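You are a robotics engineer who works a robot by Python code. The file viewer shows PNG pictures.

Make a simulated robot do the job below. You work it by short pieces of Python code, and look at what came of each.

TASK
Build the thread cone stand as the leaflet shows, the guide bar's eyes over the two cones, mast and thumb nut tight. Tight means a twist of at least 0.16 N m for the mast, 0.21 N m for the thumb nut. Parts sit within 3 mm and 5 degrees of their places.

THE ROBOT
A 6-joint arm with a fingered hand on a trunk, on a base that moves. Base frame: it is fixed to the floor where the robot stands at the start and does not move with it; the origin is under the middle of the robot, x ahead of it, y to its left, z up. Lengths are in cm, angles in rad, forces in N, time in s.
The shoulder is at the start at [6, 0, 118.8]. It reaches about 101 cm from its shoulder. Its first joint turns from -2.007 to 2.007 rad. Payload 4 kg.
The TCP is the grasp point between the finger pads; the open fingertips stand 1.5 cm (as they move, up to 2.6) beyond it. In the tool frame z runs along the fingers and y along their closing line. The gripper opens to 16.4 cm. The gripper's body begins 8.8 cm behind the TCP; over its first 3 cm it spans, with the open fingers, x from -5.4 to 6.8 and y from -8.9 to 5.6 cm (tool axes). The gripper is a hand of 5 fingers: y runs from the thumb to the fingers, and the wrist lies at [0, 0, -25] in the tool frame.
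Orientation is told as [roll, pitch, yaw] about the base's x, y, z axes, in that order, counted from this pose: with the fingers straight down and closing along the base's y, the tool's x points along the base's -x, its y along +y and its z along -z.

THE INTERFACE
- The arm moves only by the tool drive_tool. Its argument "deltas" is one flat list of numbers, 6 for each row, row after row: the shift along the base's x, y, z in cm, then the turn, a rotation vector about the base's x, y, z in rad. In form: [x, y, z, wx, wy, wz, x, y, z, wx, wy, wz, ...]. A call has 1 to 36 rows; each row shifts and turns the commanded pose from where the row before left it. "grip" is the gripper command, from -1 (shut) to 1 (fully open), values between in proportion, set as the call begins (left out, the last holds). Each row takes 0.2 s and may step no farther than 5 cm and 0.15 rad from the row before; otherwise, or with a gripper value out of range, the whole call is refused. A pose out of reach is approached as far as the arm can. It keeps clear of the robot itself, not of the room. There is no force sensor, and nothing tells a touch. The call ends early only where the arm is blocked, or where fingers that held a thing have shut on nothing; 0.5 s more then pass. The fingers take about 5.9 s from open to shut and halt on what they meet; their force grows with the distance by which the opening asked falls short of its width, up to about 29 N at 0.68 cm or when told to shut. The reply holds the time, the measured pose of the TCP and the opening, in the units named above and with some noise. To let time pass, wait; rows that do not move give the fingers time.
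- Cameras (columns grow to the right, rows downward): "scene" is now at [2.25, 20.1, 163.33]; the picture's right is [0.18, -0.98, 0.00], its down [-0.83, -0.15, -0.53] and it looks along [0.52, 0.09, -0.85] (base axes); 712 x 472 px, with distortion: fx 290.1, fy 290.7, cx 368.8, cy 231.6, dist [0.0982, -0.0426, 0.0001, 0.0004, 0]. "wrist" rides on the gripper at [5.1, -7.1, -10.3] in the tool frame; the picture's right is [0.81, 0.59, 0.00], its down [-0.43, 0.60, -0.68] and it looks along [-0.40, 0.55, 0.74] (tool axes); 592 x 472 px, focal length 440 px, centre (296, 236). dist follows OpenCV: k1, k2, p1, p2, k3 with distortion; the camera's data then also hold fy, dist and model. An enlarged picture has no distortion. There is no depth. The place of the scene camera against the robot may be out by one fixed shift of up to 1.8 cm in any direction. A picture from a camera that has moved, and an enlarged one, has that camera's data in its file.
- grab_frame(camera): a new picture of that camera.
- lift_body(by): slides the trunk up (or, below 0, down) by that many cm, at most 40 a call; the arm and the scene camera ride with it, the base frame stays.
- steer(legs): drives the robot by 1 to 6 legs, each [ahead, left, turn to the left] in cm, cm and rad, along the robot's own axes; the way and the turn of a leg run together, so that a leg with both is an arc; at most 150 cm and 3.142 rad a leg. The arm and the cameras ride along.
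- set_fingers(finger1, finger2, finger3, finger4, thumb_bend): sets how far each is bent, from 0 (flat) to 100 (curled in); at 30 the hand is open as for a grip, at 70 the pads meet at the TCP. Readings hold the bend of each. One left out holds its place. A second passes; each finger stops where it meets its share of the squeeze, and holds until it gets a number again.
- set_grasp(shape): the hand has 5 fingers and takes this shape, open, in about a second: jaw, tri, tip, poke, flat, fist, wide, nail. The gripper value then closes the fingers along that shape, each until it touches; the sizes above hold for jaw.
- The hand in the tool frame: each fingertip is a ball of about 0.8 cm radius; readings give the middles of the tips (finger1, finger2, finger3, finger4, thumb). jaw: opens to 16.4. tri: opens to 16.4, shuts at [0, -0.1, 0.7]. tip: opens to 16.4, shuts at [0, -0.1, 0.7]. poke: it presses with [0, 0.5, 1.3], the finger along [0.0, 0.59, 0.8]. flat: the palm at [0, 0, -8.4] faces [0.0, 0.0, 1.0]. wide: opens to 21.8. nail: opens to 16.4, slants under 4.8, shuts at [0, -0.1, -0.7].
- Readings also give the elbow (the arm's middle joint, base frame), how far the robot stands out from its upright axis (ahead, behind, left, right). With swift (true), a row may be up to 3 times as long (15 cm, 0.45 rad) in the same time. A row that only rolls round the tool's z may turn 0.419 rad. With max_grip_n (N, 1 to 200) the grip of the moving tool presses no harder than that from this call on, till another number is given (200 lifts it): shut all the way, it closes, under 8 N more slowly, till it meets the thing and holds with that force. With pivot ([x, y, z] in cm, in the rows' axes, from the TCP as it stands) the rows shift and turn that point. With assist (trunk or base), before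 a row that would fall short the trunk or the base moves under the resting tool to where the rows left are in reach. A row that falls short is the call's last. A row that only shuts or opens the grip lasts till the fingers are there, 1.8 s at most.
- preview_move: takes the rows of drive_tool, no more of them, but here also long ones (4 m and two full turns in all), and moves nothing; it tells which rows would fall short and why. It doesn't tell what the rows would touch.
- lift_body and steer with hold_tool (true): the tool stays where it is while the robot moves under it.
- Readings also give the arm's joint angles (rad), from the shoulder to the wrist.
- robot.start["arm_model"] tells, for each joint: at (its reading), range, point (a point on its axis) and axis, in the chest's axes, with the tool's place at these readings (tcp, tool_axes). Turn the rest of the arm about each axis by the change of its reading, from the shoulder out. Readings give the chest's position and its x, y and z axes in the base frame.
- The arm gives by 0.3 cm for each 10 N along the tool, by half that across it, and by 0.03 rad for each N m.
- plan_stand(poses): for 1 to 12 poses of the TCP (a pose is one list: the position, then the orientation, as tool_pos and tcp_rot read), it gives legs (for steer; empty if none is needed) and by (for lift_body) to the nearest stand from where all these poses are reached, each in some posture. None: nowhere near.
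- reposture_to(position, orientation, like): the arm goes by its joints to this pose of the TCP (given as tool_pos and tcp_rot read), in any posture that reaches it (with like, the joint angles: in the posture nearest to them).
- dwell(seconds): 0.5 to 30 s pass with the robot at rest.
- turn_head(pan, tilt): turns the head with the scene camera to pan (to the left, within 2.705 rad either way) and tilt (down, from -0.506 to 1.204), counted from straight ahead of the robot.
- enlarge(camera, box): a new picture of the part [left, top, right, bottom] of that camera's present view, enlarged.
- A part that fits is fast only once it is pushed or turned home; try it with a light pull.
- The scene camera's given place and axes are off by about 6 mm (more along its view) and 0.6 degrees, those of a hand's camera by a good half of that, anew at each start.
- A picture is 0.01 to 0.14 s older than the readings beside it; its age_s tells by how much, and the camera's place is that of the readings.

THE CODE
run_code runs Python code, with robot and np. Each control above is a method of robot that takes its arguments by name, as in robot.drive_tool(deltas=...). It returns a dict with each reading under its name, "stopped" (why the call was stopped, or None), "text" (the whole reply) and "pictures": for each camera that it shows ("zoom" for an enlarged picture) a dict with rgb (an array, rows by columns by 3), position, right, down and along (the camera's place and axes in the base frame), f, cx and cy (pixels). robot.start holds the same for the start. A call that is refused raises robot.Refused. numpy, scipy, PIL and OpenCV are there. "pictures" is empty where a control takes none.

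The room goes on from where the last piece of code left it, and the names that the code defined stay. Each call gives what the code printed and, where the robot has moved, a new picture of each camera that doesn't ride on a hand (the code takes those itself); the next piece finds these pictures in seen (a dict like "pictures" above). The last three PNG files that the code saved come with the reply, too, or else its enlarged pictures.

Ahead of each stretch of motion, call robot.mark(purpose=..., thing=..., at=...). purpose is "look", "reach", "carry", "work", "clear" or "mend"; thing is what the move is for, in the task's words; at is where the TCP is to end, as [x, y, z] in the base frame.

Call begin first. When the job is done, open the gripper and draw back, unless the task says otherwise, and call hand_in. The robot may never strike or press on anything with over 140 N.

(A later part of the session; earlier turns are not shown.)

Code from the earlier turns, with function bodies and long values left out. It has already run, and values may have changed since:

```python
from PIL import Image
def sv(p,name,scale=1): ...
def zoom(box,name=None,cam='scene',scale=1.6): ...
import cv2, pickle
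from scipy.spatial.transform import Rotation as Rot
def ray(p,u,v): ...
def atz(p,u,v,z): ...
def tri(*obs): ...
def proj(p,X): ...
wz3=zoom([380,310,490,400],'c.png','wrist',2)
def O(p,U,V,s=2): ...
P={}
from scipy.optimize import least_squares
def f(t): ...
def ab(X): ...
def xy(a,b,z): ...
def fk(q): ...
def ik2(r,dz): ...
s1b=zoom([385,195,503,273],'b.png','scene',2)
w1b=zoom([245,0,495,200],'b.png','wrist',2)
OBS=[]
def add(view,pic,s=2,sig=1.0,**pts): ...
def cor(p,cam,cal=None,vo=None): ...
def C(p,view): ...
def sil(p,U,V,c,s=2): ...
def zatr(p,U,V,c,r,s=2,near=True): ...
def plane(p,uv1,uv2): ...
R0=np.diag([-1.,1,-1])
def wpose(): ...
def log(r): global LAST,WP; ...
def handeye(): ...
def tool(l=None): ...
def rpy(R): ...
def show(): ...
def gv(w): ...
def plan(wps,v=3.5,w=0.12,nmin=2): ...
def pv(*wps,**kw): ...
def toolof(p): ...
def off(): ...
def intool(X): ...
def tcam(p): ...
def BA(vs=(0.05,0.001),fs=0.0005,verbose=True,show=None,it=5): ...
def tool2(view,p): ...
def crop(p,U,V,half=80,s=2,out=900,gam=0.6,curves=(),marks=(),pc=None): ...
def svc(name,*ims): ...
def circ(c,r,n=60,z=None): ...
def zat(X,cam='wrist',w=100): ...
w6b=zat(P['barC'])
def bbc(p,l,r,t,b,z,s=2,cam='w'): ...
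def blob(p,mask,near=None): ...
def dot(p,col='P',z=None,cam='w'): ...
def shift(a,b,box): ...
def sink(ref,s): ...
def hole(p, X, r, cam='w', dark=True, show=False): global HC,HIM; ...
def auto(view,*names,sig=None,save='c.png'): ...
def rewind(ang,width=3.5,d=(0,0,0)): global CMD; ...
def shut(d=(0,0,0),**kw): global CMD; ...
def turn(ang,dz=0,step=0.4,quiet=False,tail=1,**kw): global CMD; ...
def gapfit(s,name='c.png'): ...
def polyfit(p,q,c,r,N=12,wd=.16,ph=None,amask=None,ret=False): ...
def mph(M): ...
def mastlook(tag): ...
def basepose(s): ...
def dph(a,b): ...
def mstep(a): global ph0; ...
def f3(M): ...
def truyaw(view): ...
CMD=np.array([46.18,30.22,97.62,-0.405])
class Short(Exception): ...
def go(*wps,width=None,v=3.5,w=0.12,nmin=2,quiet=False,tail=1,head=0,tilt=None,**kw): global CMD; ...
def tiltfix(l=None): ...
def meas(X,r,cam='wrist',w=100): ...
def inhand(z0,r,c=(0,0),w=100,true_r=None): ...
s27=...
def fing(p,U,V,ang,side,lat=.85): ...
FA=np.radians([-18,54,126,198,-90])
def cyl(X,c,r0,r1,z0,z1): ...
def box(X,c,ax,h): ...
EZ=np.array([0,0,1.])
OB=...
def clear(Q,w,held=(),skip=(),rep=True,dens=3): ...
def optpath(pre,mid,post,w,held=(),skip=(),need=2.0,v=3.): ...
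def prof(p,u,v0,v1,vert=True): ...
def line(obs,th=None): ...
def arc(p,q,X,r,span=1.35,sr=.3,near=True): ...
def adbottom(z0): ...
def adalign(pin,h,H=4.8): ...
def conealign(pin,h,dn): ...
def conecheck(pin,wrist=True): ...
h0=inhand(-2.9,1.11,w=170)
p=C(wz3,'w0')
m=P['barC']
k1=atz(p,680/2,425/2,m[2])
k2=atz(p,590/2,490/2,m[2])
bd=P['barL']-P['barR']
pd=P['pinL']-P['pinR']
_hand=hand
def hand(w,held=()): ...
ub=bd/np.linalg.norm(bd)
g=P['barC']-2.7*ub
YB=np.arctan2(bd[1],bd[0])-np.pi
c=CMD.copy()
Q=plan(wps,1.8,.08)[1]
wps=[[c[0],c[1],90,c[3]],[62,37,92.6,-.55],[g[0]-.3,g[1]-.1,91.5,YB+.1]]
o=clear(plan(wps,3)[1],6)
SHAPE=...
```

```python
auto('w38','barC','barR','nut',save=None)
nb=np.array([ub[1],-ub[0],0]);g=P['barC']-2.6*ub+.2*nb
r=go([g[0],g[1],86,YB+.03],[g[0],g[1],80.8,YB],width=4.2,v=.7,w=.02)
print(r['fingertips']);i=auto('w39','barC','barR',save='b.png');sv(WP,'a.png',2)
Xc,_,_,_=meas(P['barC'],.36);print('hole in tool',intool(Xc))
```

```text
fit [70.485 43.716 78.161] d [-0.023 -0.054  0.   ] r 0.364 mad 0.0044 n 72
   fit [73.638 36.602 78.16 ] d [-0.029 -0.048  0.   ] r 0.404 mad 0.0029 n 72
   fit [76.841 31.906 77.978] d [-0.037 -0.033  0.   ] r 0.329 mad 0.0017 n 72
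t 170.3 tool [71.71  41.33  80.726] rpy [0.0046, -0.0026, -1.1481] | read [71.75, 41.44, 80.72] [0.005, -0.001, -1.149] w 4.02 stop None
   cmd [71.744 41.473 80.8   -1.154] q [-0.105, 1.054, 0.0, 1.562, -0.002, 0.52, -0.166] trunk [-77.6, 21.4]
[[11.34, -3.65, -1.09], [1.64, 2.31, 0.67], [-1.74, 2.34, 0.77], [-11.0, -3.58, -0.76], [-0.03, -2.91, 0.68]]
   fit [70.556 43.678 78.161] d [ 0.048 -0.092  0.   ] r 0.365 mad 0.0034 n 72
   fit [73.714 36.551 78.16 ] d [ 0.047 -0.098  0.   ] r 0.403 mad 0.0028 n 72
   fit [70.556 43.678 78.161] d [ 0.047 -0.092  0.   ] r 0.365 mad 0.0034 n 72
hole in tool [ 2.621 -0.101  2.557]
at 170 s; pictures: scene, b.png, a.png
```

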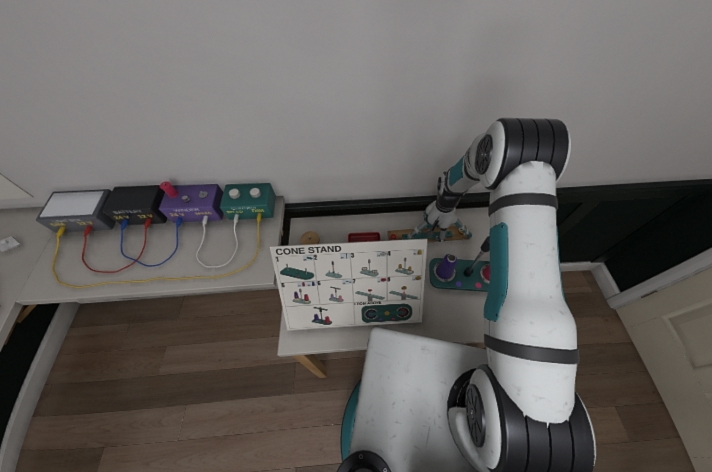

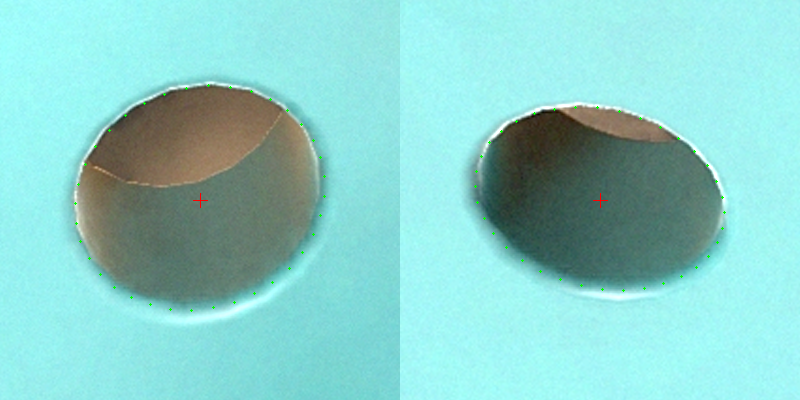

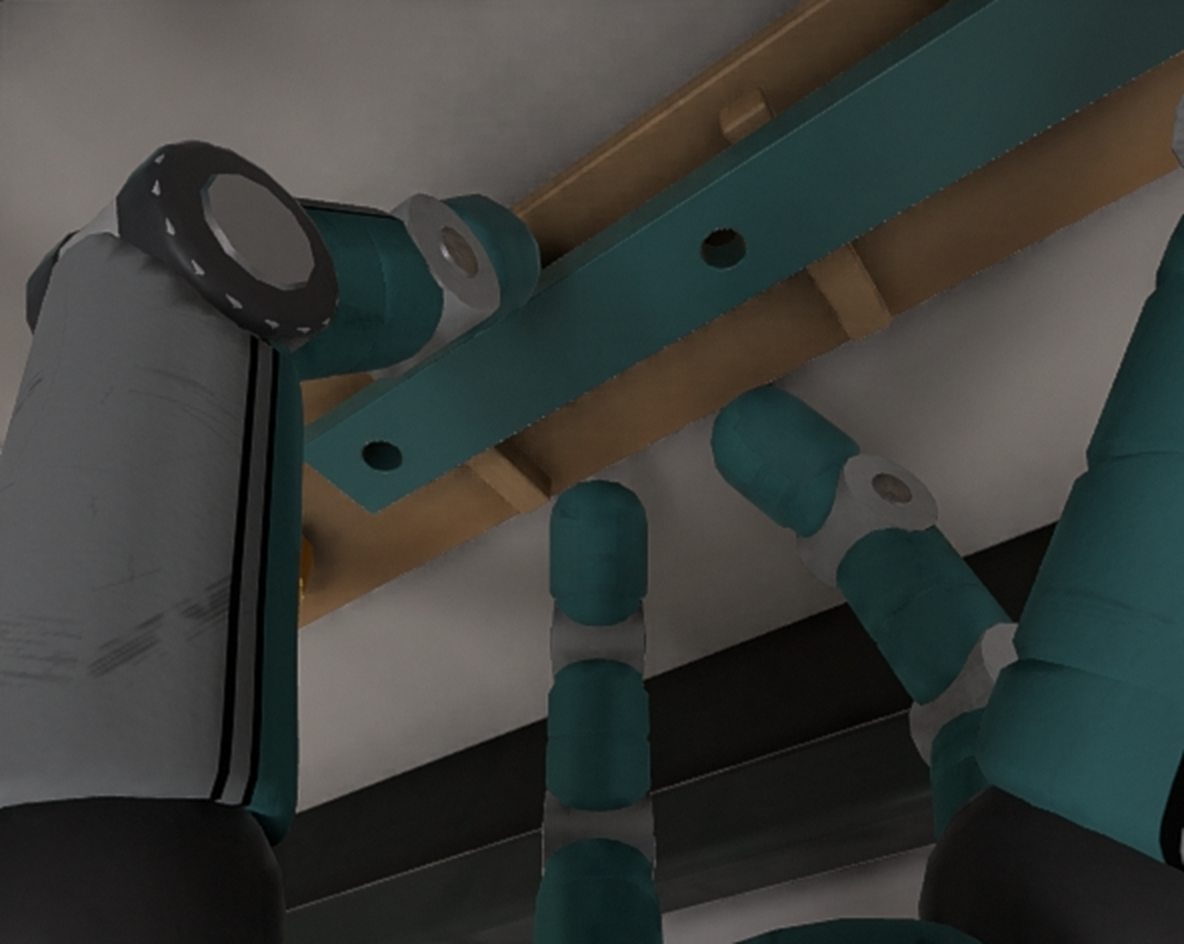

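```python
r=go(CMD+[*(.08*nb[:2]),-2.28,0],v=.8,tail=0)
Xc,_,_,_=meas(P['barC'],.365);print('hole in tool',intool(Xc))
r=shut(max_grip_n=9)
def depthfit(z0,r,c,w=100):
    h=inhand(z0,r,c=c,w=w);return h
hc=inhand(.28,.365,c=(2.6,-.2));hr=inhand(.28,.403,c=(-5.18,-.2));print(np.linalg.norm(hc[0]-hr[0]))
sv(WP,'a.png',2);svc('b.png',hc[3],hr[3])
```

```text
t 171.6 tool [71.969 41.542 78.636] rpy [0.004, -0.0035, -1.1478] | read [71.78, 41.5, 78.56] [0.005, -0.001, -1.149] w 4.02 stop None
   cmd [71.817 41.506 78.52  -1.154] q [-0.105, 1.107, 0.0, 1.525, -0.002, 0.503, -0.164] trunk [-77.6, 21.4]
   fit [70.728 43.86  78.161] d [0.219 0.09  0.   ] r 0.366 mad 0.0037 n 72
hole in tool [ 2.625 -0.182  0.465]
t 173.3 tool [71.96  41.542 78.627] rpy [0.004, -0.0036, -1.1477] | read [71.77, 41.5, 78.55] [0.005, -0.001, -1.149] w 2.11 stop None
   cmd [71.817 41.506 78.52  -1.154] q [-0.105, 1.107, 0.0, 1.527, -0.002, 0.503, -0.164] trunk [-77.6, 21.4]
   tips [[10.3, -3.37, -0.23], [0.98, 1.44, 0.55], [-1.06, 1.45, 0.64], [-10.05, -3.29, -0.05], [0.0, -1.8, 0.59]] [ 0.034 -1.114  0.3  ]
   fit [70.656 43.856 78.337] d [-0.056  0.026  0.   ] r 0.365 mad 0.0038 n 72
   in hand [ 2.646 -0.24   0.28 ]
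   fit [73.996 36.76  78.366] d [0.09  0.023 0.   ] r 0.408 mad 0.0072 n 72
   in hand [-5.196 -0.109  0.28 ]
7.842949738738646
at 173 s; pictures: scene, a.png, b.png
```

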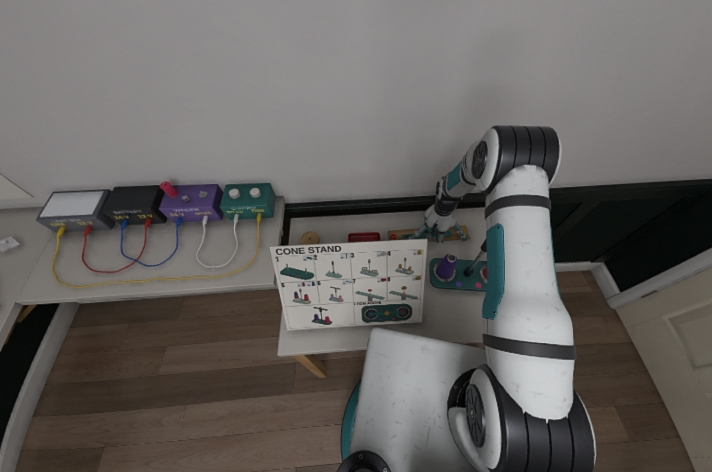

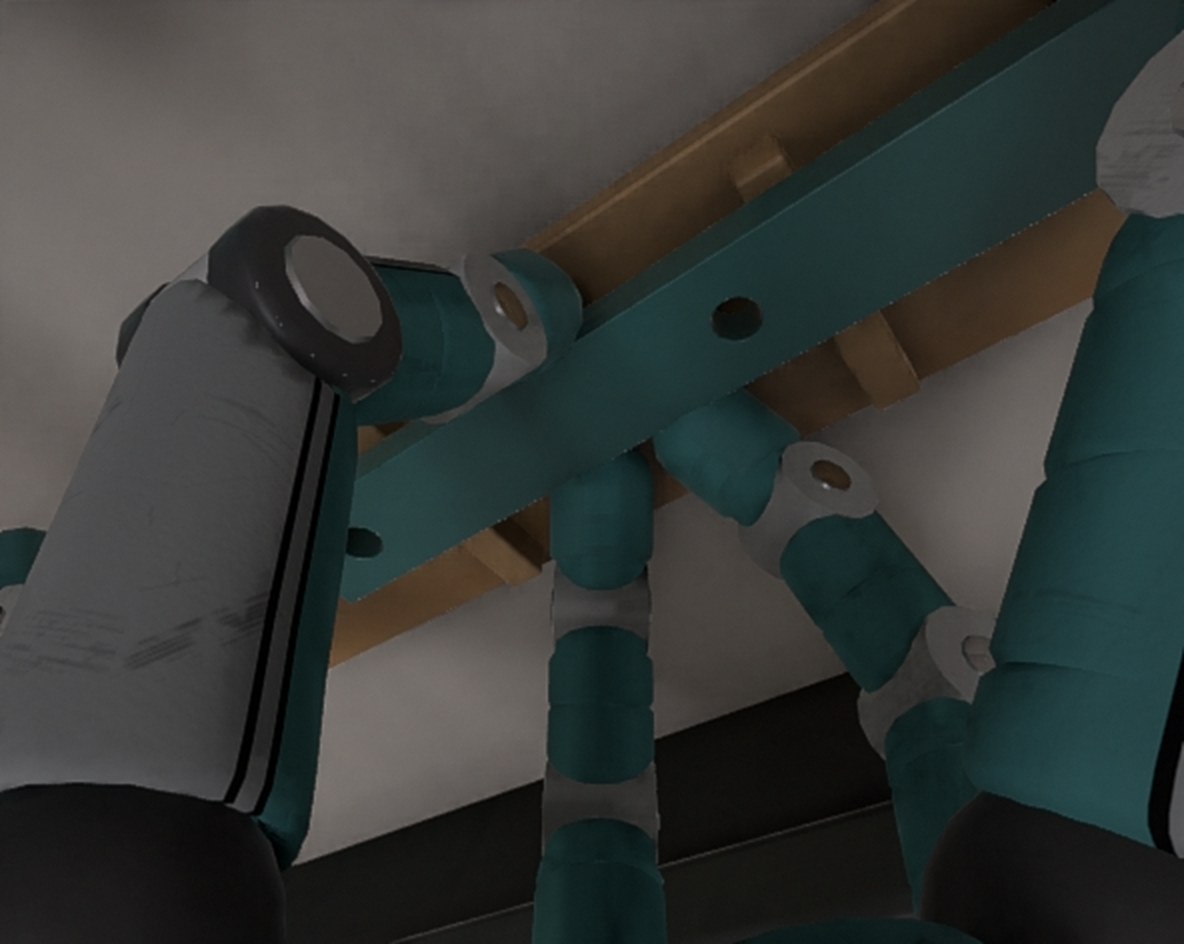

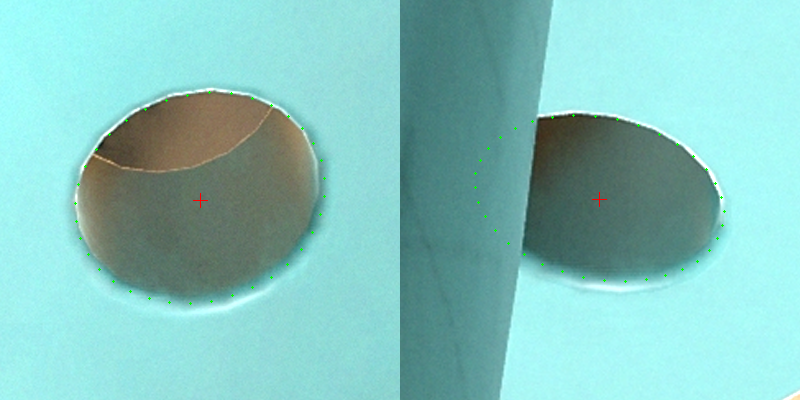

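```python
P['mtop2']=np.r_[P['stud'][:2],102.55]
q=C(s27,'s27');print('top from scene',sil(q,1013,92,P['stud']))
BAR=[[x,-.2+y,.7,.65] for x in np.arange(-6,11.4,1) for y in(-.5,.5)]
YM=-1.32;o_=Rot.from_euler('z',YM).as_matrix()@R0@np.array([2.63,-.2,0]);m=P['mtop2'];c=CMD.copy()
wps=[[c[0],c[1],81.5,c[3]],[*xy(81,7,92),-1.2],[*xy(76,1.5,103),-1.28],[*xy(69.5,-.5,105.3),YM],[m[0]-o_[0],m[1]-o_[1],104.3,YM]]
o=clear(plan(wps,2.6)[1],2.1,BAR)
if min(v.min() for k,v in o.items() if k!='rod')>1.5 and o['rod'].min()>.3:
    robot.mark(purpose='carry',thing='guide bar',at=[m[0]-o_[0],m[1]-o_[1],101.6])
    r=go(*wps,v=2.6)
    hc=inhand(.35,.365,c=(2.63,-.2));print(r['fingertips'])
    sv(WP,'a.png',2);s40=zoom([425,205,543,284],'b.png','scene',2);svc('c.png',hc[3])
```

```text
top from scene [  0.005 102.528]
clear: {'rod': (0.35, 17.0), 'head': (2.33, 17.0)} rows 17
t 177.1 tool [ 61.217  24.852 104.117] rpy [0.0011, -0.0018, -1.3178] | read [61.19, 25.05, 104.21] [0.002, -0.002, -1.321] w 2.06 stop None
   cmd [ 61.095  25.086 104.3    -1.32 ] q [0.202, 0.312, 0.0, 2.114, 0.0, 0.712, -0.302] trunk [-77.6, 21.4]
   fit [ 60.263  27.348 103.762] d [-0.103  0.001  0.   ] r 0.367 mad 0.0046 n 72
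   in hand [ 2.657 -0.3    0.35 ]
[[8.86, -2.88, 0.47], [1.1, 1.4, 0.74], [-1.06, 1.31, 0.59], [-8.81, -2.89, 0.5], [0.01, -1.86, 0.75]]
at 177 s; pictures: scene, a.png, b.png, c.png
```

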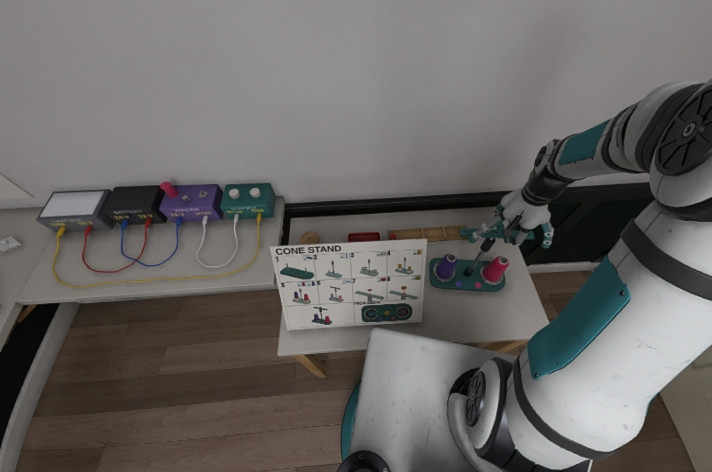

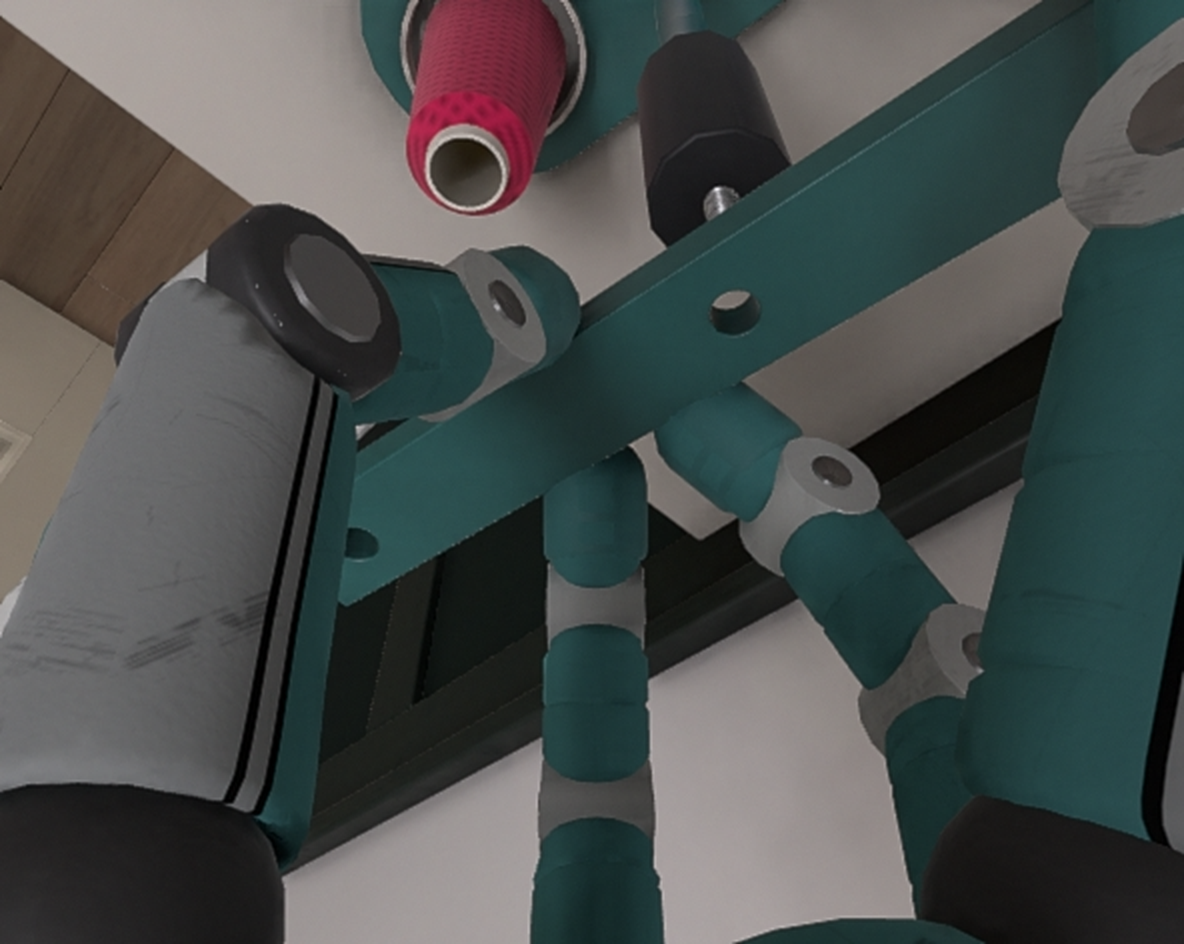

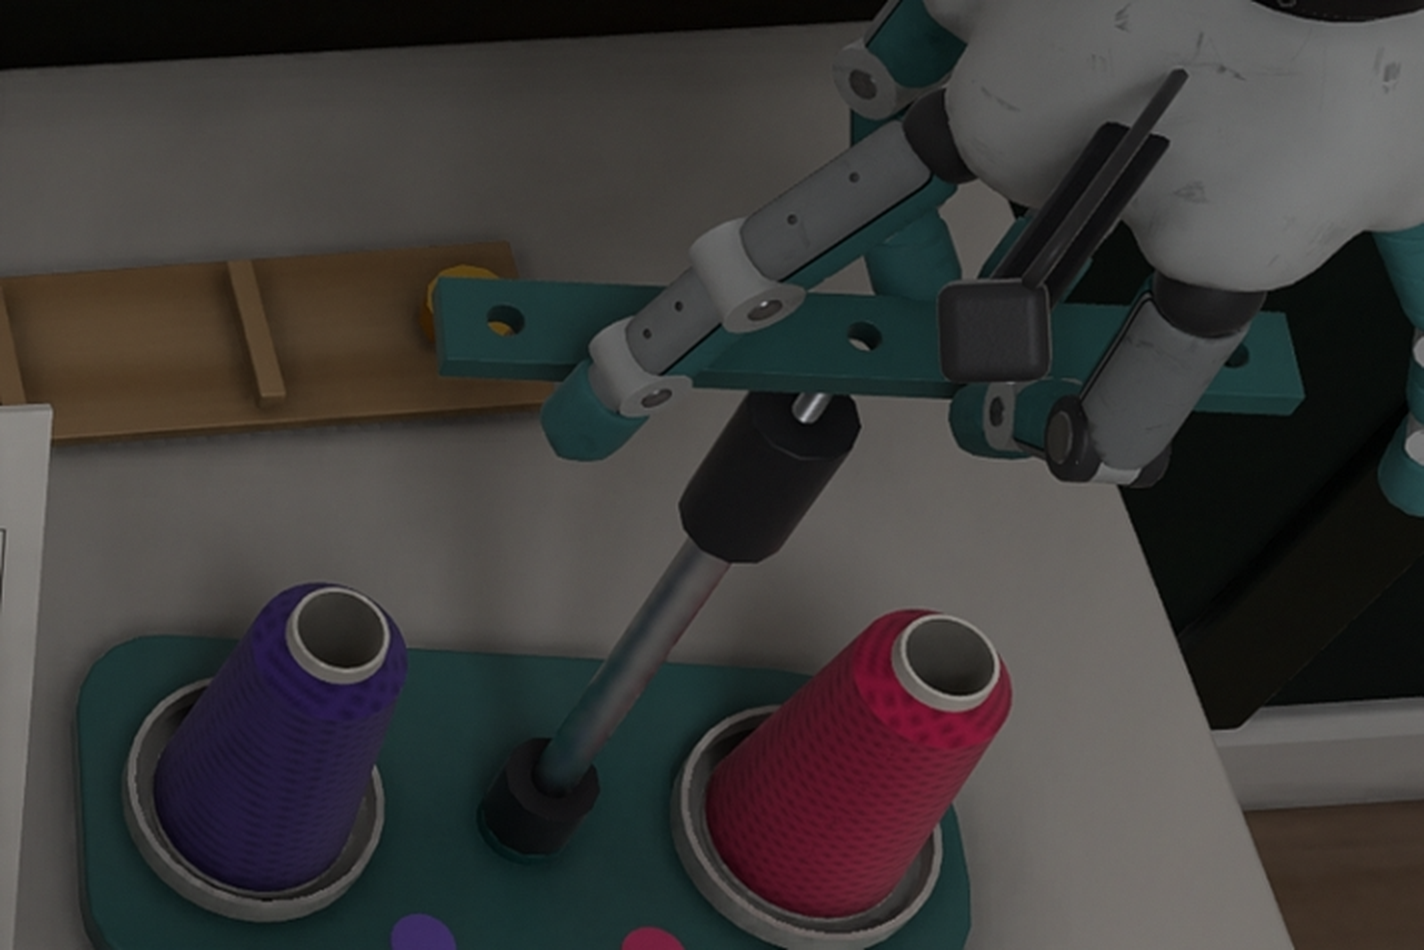

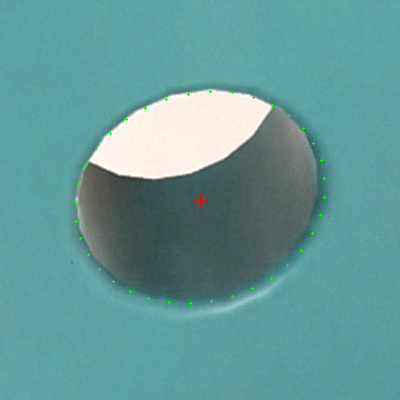

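```python
ZH=100.53
def studbase(z,r=.3,w=100,sr=.3):
    X=np.r_[P['mtop2'][:2],z];zp=zat(X,w=w);cb,ib=arc(zp,cor(zp,'w'),X,r,span=1.5,sr=sr);return cb,ib,zp
cb,ib,zp=studbase(ZH);t,R=tool();hw=t+R@hc[0];print('stud seen',cb,'hole',hw,'shift',cb-hw)
q=cor(zp,'w');a0=np.arctan2(*(q['position']-cb)[[1,0]])
x=polyfit(zp,q,cb,1.25,wd=.1,amask=lambda a:np.cos(a-a0)>-.1)
Xq,_,_,_=meas(P['dotR'],.9,'scene');e=Xq-P['dotR']
Xc,_,_,i2=meas([hw[0],hw[1]+.1,103.82],.365,'scene');ubp=pd/np.linalg.norm(pd);Xl,_,_,i3=meas(Xc+7.79*ubp,.403,'scene')
zs=zat(np.r_[P['mtop2'][:2],ZH],'scene');sb,i4=arc(zs,cor(zs,'s'),np.r_[P['mtop2'][:2],ZH],.3,span=1.5,sr=.2)
print('scene: stud',sb-e,'shift',(P['mtop2']+e-Xc)[:2],'bar ang err deg',np.degrees(np.arctan2(*(Xl-Xc)[[1,0]])-np.arctan2(pd[1],pd[0])),np.linalg.norm(Xl-Xc))
svc('a.png',ib,i2,i3,i4)
# bar pose in the hand from its edges
qt=tcam(WP)
for uv in[(346,606),(1058,199),(600,462),(1093,4),(600,322),(356,489)]: print(atz(qt,uv[0]/2,uv[1]/2,.35))
```

```text
stud seen [ 60.218  27.508 100.53 ] hole [ 60.263  27.348 103.762] shift [-0.044  0.16  -3.232]
   poly c [60.292 27.521] r 1.317 phase deg 3.4 mad 0.0038
   fit [57.322 23.429 77.453] d [ 0.012 -0.008  0.   ] r 0.903 mad 0.0014 n 72
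   fit [ 60.356  27.39  103.82 ] d [ 0.093 -0.058  0.   ] r 0.369 mad 0.0049 n 72
   fit [ 58.18  34.99 103.82] d [-0.096  0.093  0.   ] r 0.403 mad 0.0045 n 72
scene: stud [ 60.292  27.558 100.53 ] shift [-0.095  0.186] bar ang err deg 0.49395336951388086 7.9052024220906345
[-6.82   1.046  0.35 ]
[6.91  0.654 0.35 ]
[-0.594  0.889  0.35 ]
[ 7.92 -1.47  0.35]
[ 1.004 -1.323  0.35 ]
[-4.325 -1.055  0.35 ]
at 177 s; pictures: a.png
```

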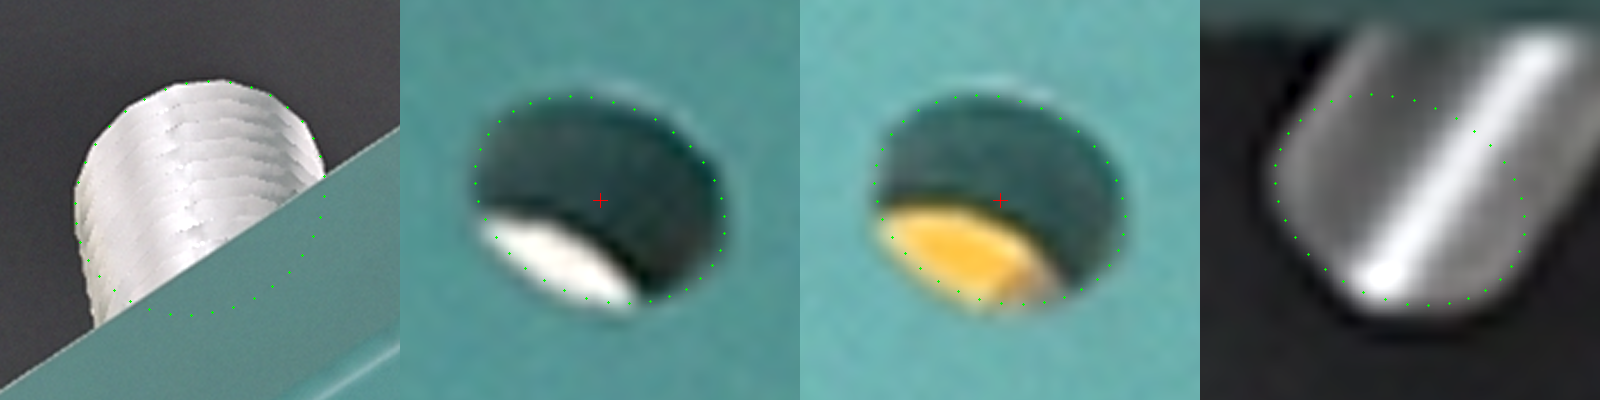

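```python
hr=inhand(.35,.403,c=(-5.25,-.08))
def fixcam(p,view): return C(p,view)
OBS[:]=[o for o in OBS if o['view'] not in('s40',)]
auto('s40','dotP','dotR','washer',save=None);BA(vs=(0.06,0.0015),show=['stud','pinL','pinR'])
zc=zat(Xc,'scene');uc=hole(zc,Xc,.365,'s');zl=zat(Xl,'scene');ul=hole(zl,Xl,.403,'s')
# bar model from tray pictures
cs=[ab(atz(C(s1b,'s1'),u/2,v/2,P['barC'][2])) for u,v in[(215,478),(810,434),(823,494)]];print(cs)
HL,HW=9.1,1.08
def barfit(obs,x0,wsig=.05):
    def f(x):
        Rb=Rot.from_euler('xyz',x[3:6]).as_matrix();res=[]
        for q,m_,uv,sg,isw in obs: res+=list((proj(q,x[:3]+Rb@np.array(m_)+(x[6:9] if isw else 0))[0]*2-uv)/sg)
        return res+list(x[6:9]/wsig)+[x[3]/.03]
    s=least_squares(f,np.r_[x0,0,0,0]);return s
qs=C(s40,'s40')
obs=[(C(zc,'s40'),(0,0,0),uc,1,0),(C(zl,'s40'),(7.79,0,0),ul,1,0),(qs,(HL,-HW,0),(437,278),2,0),(qs,(HL,HW,0),(444,361),2,0),(qs,(-HL,-HW,0),(1284,312),2,0),(qs,(-HL,HW,0),(1305,400),2,0),
(cor(hc[1],'w'),(0,0,0),hc[2],4,1),(cor(hr[1],'w'),(-7.79,0,0),hr[2],5,1),(cor(WP,'w'),(-HL,-HW,0),(346,606),2,1)]
s=barfit(obs,[60.3,27.4,103.8,0,0,1.84],.1);print(s.x[:3],np.degrees(s.x[3:5]),np.degrees(s.x[5]-np.arctan2(pd[1],pd[0])),s.x[6:],s.fun)
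```

```text
fit [ 62.475  19.675 103.776] d [ 0.021 -0.073  0.   ] r 0.399 mad 0.0165 n 72
   in hand [-5.326 -0.078  0.35 ]
   fit [55.618 29.601 77.451] d [ 0.003 -0.003  0.   ] r 0.896 mad 0.0025 n 72
   fit [57.322 23.429 77.453] d [ 0.012 -0.008  0.   ] r 0.903 mad 0.0014 n 72
   fit [66.068 55.485 77.769] d [ 0.006 -0.023  0.   ] r 0.317 mad 0.0032 n 72
cost 85.1 dof 178 [('s0 pinL', np.float64(-2.6))]
s [ 0.903 -0.744 -0.703] [-6.005 -4.064 -0.887] sd [0.114 0.144 0.102] [1.473 1.223 1.223]
w [-0.01   0.144 -0.129] [-3.267 -5.117  0.436] sd [0.028 0.029 0.048] [1.091 1.164 1.063]
pinL [58.161 35.081 84.875] ab [67.228  9.684] sd [0.025 0.024 0.053]
pinR [62.315 20.057 84.875] ab [65.208 -5.772] sd [0.028 0.026 0.053]
stud [60.244 27.572 79.365] ab [66.225  1.956] sd [0.03  0.029 0.061]
w27 [-0.111  0.027  0.08 ] [1.193 0.486 1.631]
s27 [ 0.002 -0.001 -0.001] [0.09  0.038 0.073]
w38 [0.017 0.019 0.019] [ 0.102 -0.463  0.159]
w39 [-0.024  0.052 -0.005] [0.358 0.189 0.305]
s40 [-0.004  0.     0.006] [0.049 0.026 0.045]
   fit [ 60.352  27.377 103.82 ] d [-0.004 -0.013  0.   ] r 0.368 mad 0.0048 n 72
   fit [ 58.18   34.972 103.82 ] d [ 0.    -0.017  0.   ] r 0.402 mad 0.0064 n 72
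[array([82.856, 22.027, 78.184]), array([83.178,  3.655, 78.184]), array([81.033,  3.725, 78.184])]
[ 60.58   27.307 103.492] [-1.075  3.983] -1.977555059090475 [-0.058  0.028 -0.112] [-0.773  0.344 -1.353  0.845  2.236 -0.099  1.775 -0.715  0.709  0.344 -0.625 -1.435  0.322  0.412 -0.824 -0.392  0.829 -0.108 -0.579  0.283 -1.118
 -0.625]
at 177 s; pictures: 559_zoom.png, 561_zoom.png, 563_zoom.png
```

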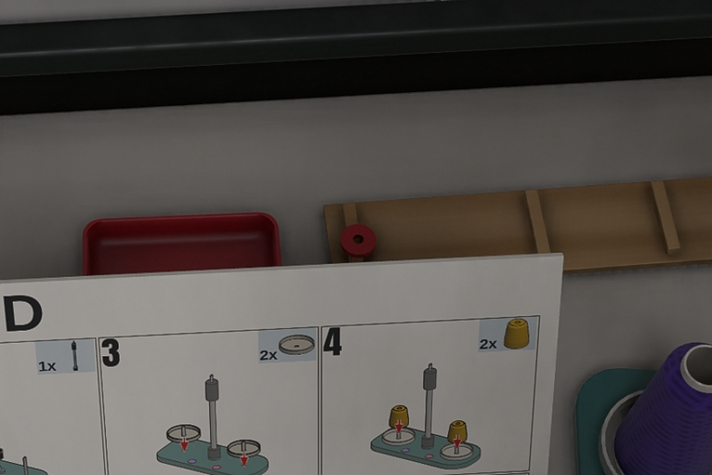

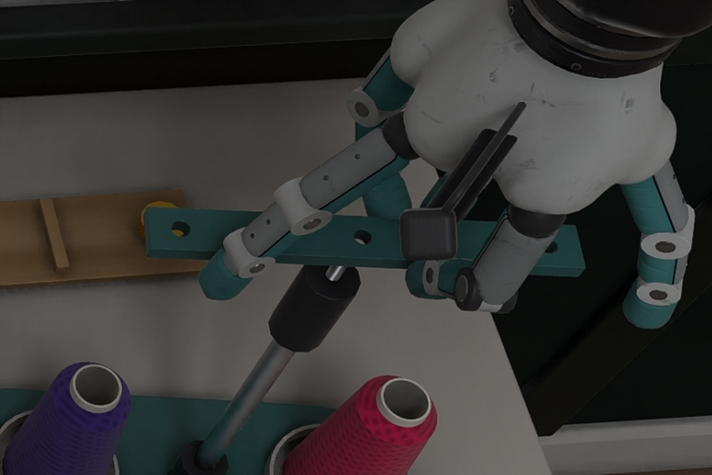

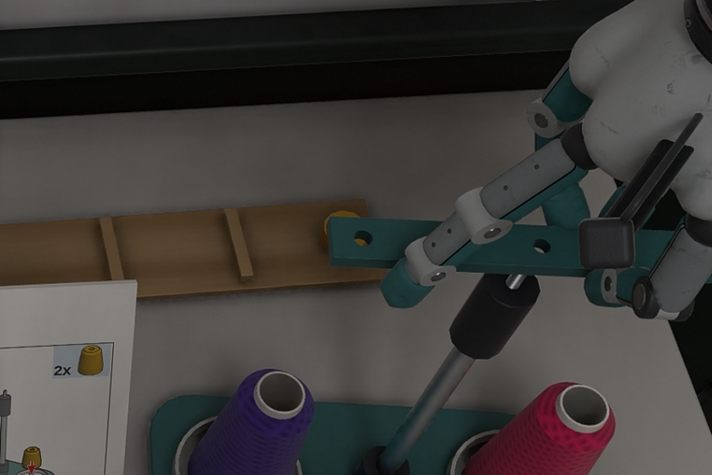

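```python
import os,glob
fs=sorted(glob.glob('*wrist*.png'),key=os.path.getmtime)[-4:];print(fs)
def edges(rgb,q,z,y0,xs,slope=0):
    im=cv2.GaussianBlur(np.asarray(rgb).astype(np.float32),(0,0),.7);out=[]
    for x in xs:
        ys=y0+slope*x+np.linspace(-.2,.2,161);xx=x+np.linspace(-.4,.4,15)
        W=np.array([[a,b+slope*(a-x),z] for a in xx for b in ys]);uv=proj(q,W).reshape(15,161,2).astype(np.float32)-.5
        S=cv2.remap(im,uv[...,0],uv[...,1],cv2.INTER_CUBIC).mean(0);g=np.linalg.norm(np.gradient(cv2.GaussianBlur(S,(1,0),sigmaX=.01,sigmaY=3),axis=0),axis=1);out.append(ys[g.argmax()])
    return np.array(out)
xs=np.array([-3.3,-2.5,1.8,2.7,5,6])
for f_ in fs[-3:]:
    rgb=np.array(Image.open(f_).convert('RGB'));sl=-.025 if f_==fs[-1] else (-.012 if f_==fs[-2] else 0)
    e1=edges(rgb,qt,.42,.9,xs,sl);e2=edges(rgb,qt,.42,-1.22,xs,sl);print(f_,e1,e2,e1-e2)
```

```text
[]
at 177 s; pictures: none, as the robot has not moved
```

```python
t,R=tool();ims=[]
for x in(-3.2,2.3,6.0):
    z=zat(t+R@np.array([x,-.2-.025*x,.45]),w=135);ims.append(z['rgb']);q=tcam(z)
    e1=edges(z['rgb'],q,.42,.9,[x],-.025);e2=edges(z['rgb'],q,.42,-1.22,[x],-.03);e3=edges(z['rgb'],q,1.12,-1.22,[x],-.03);print(x,e1,e2,e1-e2,'bottom edge',e3)
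Image.fromarray(np.concatenate(ims,1)).save('a.png')
# true width from the tray picture w6b
q=C(w6b,'w6');pts=[atz(q,u,v,P['barC'][2]) for u,v in[(208,10),(260,460),(386,10),(426,460)]];print([round(float((p_-P['barC'])@nb),3) for p_ in pts])
HL=9.17
obs=[(C(zc,'s40'),(0,0,0),uc,1,0),(C(zl,'s40'),(7.79,0,0),ul,1,0),(qs,(HL,-HW,0),(437,278),2,0),(qs,(HL,HW,0),(444,361),3,0),(qs,(-HL,-HW,0),(1284,312),2,0),(qs,(-HL,HW,0),(1305,400),2,0),
(cor(hc[1],'w'),(0,0,0),hc[2],4,1),(cor(hr[1],'w'),(-7.79,0,0),hr[2],8,1),(cor(WP,'w'),(-HL,-HW,0),(346,606),2,1)]
s=barfit(obs,[60.3,27.4,103.8,0,0,1.84],.1);print(s.x[:3],np.degrees(s.x[3:5]),np.degrees(s.x[5]-np.arctan2(pd[1],pd[0])),s.x[6:],s.fun)
```

```text
-3.2 [1.02] [-1.236] [2.256] bottom edge [-1.254]
2.3 [0.848] [-1.304] [2.151] bottom edge [-1.357]
6.0 [0.74] [-1.412] [2.152] bottom edge [-1.435]
[1.042, 1.072, -1.104, -1.192]
[ 60.454  27.35  103.662] [-0.783  2.777] -1.2552952964454762 [-0.063 -0.003 -0.087] [-0.613  0.352 -0.165  0.626  0.921 -0.363  0.738 -0.566  0.358  0.553 -0.261 -1.314  0.22   0.276 -0.59  -0.449  0.177  0.028 -0.635 -0.029 -0.87
 -0.455]
at 177 s; pictures: a.png
```

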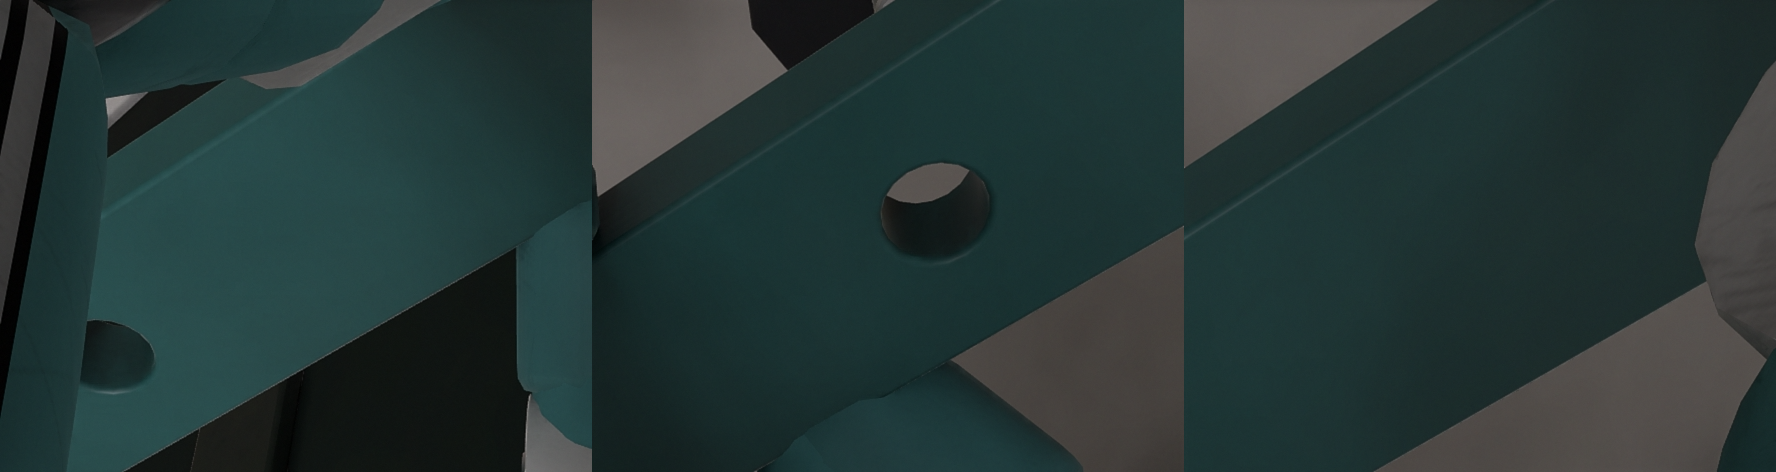

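```python
om=.05*np.cross(ubp,EZ)+[0,0,.026];rv=np.array([-.8,2.48,-.55]);dT=np.array([-.16,.2,-.12])-np.cross(om,rv);TILT=om[:2].copy()
r=go(CMD+[*dT,om[2]],v=.2,tilt=om,nmin=3)
def barnow(zg=.42):
    t,R=tool();W=[];xs=[-3.2,2.3,6.0];mid=[]
    for x in xs:
        z=zat(t+R@np.array([x,-.2-.025*x,.45]),w=135);q=tcam(z)
        e1=edges(z['rgb'],q,.42,.9,[x],-.028);e3=edges(z['rgb'],q,1.12,-1.3,[x],-.02);W.append((e1-e3)[0]);mid.append((e1+e3)[0]/2)
    dz=11.1*(2.235/np.array(W)-1);k=np.polyfit(xs,dz,1);zh=zg+np.polyval(k,2.6)
    print('widths',np.array(W),'droop deg',np.degrees(k[0]).round(2),'z0',k[1].round(2),'zh',zh.round(2))
    h=inhand(zh,.365,c=(2.6,-.17));hw=t+R@h[0];return h,hw
hc,hw=barnow();cb,ib,zp=studbase(ZH);print('stud',cb,'hole',hw,'shift',cb-hw)
Xq,_,_,_=meas(P['dotR'],.9,'scene');e=Xq-P['dotR'];Xc,_,_,i2=meas([60.25,27.57,hw[2]],.365,'scene');Xl,_,_,i3=meas(Xc+7.79*ubp,.403,'scene')
print('scene shift',(P['stud']+e-Xc)[:2],'ang',np.degrees(np.arctan2(*(Xl-Xc)[[1,0]])-np.arctan2(pd[1],pd[0])),np.linalg.norm(Xl-Xc));print(r['fingertips'])
svc('a.png',hc[3],ib,i2,i3)
```

```text
t 178.0 tool [ 61.149  25.257 103.935] rpy [0.0045, 0.0506, -1.2929] | read [61.08, 25.16, 104.07] [0.003, 0.052, -1.294] w 2.1 stop None
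   cmd [ 61.007  25.28  104.05   -1.294] q [0.223, 0.325, 0.0, 2.103, 0.075, 0.728, -0.405] trunk [-77.6, 21.4]
widths [2.268 2.222 2.187] droop deg 2.52 z0 -0.03 zh 0.51
   fit [ 60.208  27.743 103.557] d [-0.06  0.01  0.  ] r 0.373 mad 0.0062 n 72
   in hand [ 2.627 -0.226  0.509]
stud [ 60.234  27.644 100.53 ] hole [ 60.207  27.743 103.558] shift [ 0.027 -0.099 -3.028]
   fit [57.312 23.411 77.467] d [ 0.007 -0.016  0.   ] r 0.903 mad 0.0017 n 72
   fit [ 60.287  27.575 103.558] d [0.037 0.005 0.   ] r 0.359 mad 0.0051 n 72
   fit [ 58.14   35.055 103.558] d [-0.067 -0.027  0.   ] r 0.401 mad 0.0036 n 72
scene shift [-0.035 -0.019] ang 0.5313738210139729 7.782542986678198
[[8.86, -2.88, 0.47], [1.07, 1.4, 0.64], [-1.06, 1.31, 0.59], [-8.81, -2.89, 0.5], [0.01, -1.86, 0.75]]
at 178 s; pictures: scene, a.png
```

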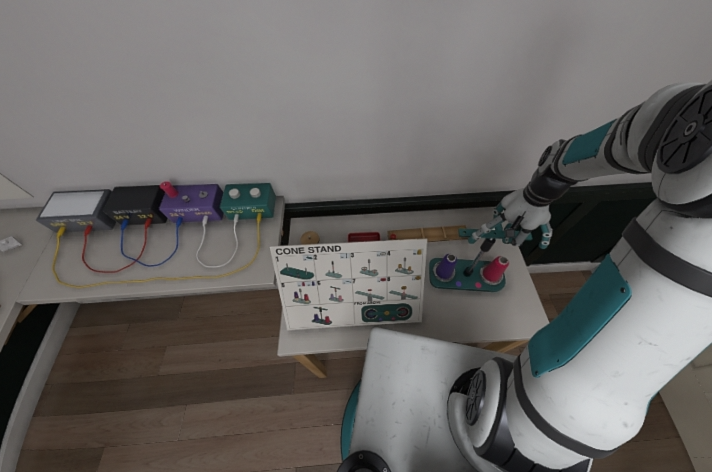

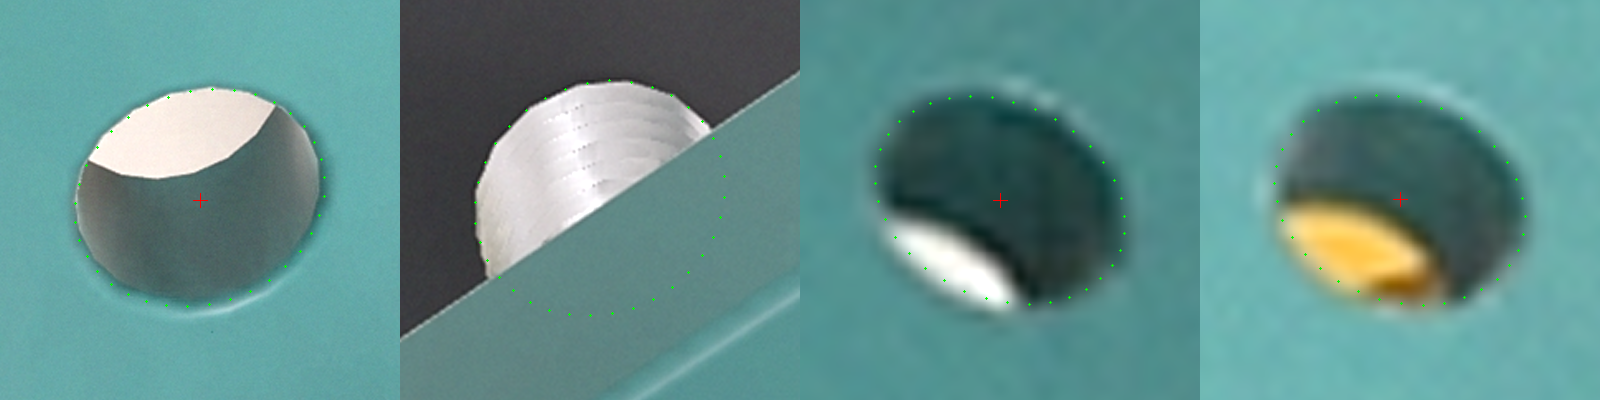

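```python
c=CMD.copy();r=go(c+[0,-.03,-1.15,0],v=.4,tail=0);sv(WP,'a.png',1.5)
```

```text
t 179.3 tool [ 61.107  25.127 102.914] rpy [0.0032, 0.0511, -1.2919] | read [61.03, 25.2, 102.79] [0.002, 0.052, -1.294] w 2.07 stop None
   cmd [ 61.007  25.25  102.9    -1.294] q [0.225, 0.349, 0.0, 2.107, 0.077, 0.703, -0.41] trunk [-77.6, 21.4]
at 179 s; pictures: scene, a.png
```

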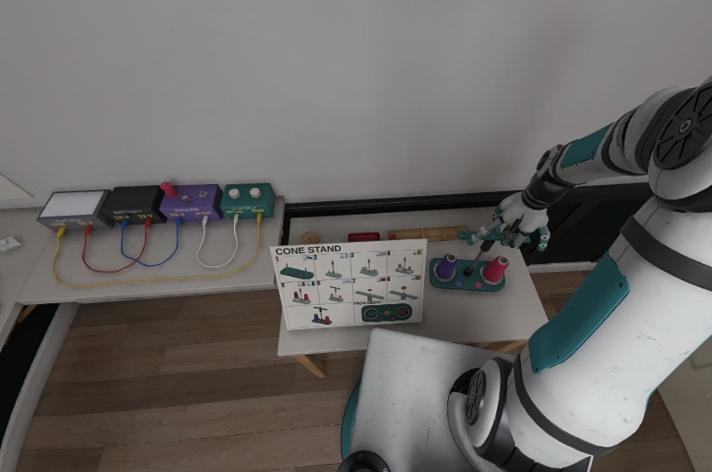

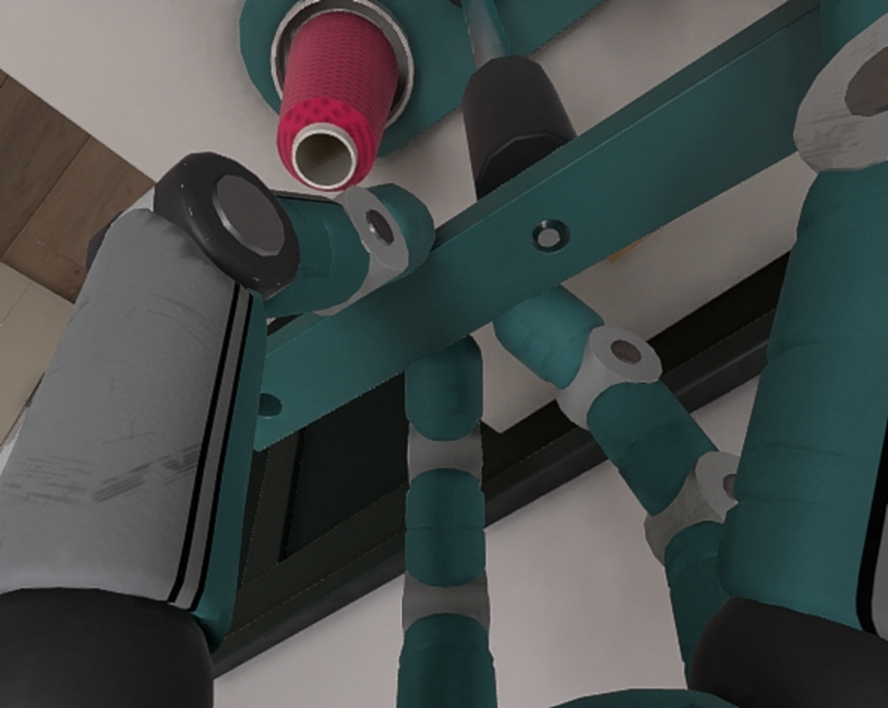

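```python
import inspect
print(CMD, SHAPE, TILT)
show()
print(OB.keys())
p=robot.grab_frame(camera='wrist')['pictures']['wrist']; sv(p,'w.png',1.5)
z=zoom([425,205,543,284],'s.png','scene',1)
```

```text
[ 61.007  25.25  102.9    -1.294] tri [0.048 0.013]
t 179.3 tool [ 61.107  25.127 102.914] rpy [0.0032, 0.0511, -1.2919] | read [61.03, 25.2, 102.79] [0.002, 0.052, -1.294] w 2.07 stop None
   cmd [ 61.007  25.25  102.9    -1.294] q [0.225, 0.349, 0.0, 2.107, 0.077, 0.703, -0.41] trunk [-77.6, 21.4]
dict_keys(['rod', 'head', 'foot', 'pinL', 'pinR', 'leaf', 'wall', 'rail', 'bin', 'adR', 'adL', 'coneRp', 'conePp'])
at 179 s; pictures: w.png, s.png
```

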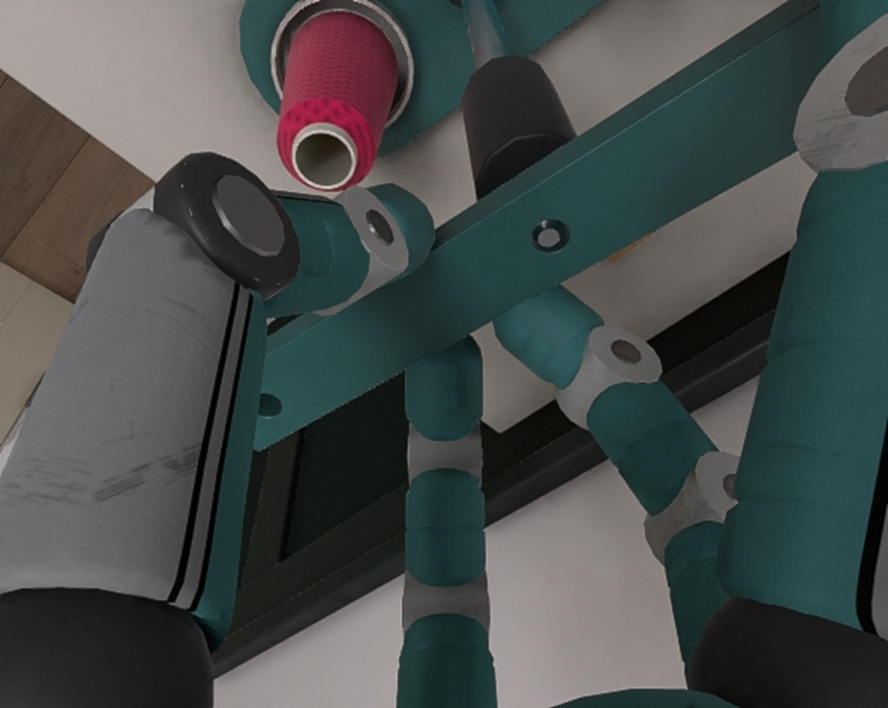

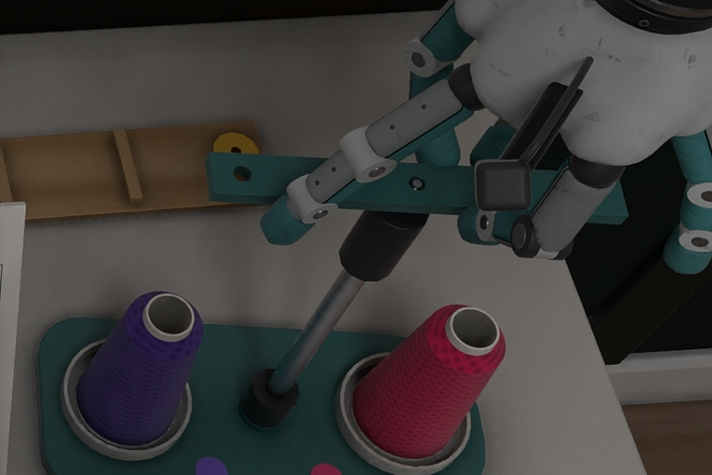

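```python
robot.mark(purpose='carry',thing='guide bar',at=[61.01,25.25,101.65])
go([61.007,25.25,101.65,-1.294],v=0.4)
h,hw=barnow();print('hole world',hw)
cb,ib,zp=studbase(101.23);print(cb)
sv(zp,'a.png',1.2);sv(WP,'w.png',1.3)
z=zoom([425,205,543,284],'s.png','scene',1)
```

```text
t 181.0 tool [ 60.918  25.216 101.717] rpy [0.0038, 0.0513, -1.2938] | read [61.05, 25.22, 101.52] [0.004, 0.052, -1.295] w 2.06 stop None
   cmd [ 61.007  25.25  101.65   -1.294] q [0.225, 0.372, 0.0, 2.112, 0.08, 0.672, -0.414] trunk [-77.6, 21.4]
widths [2.258 2.244 1.782] droop deg 16.93 z0 0.39 zh 1.57
   fit [ 60.34   28.036 100.278] d [0.312 0.29  0.   ] r 0.355 mad 0.0088 n 72
   in hand [2.795 0.202 1.574]
hole world [ 60.333  28.036 100.29 ]
[ 60.24   27.652 101.23 ]
at 181 s; pictures: scene, a.png, w.png, s.png
```

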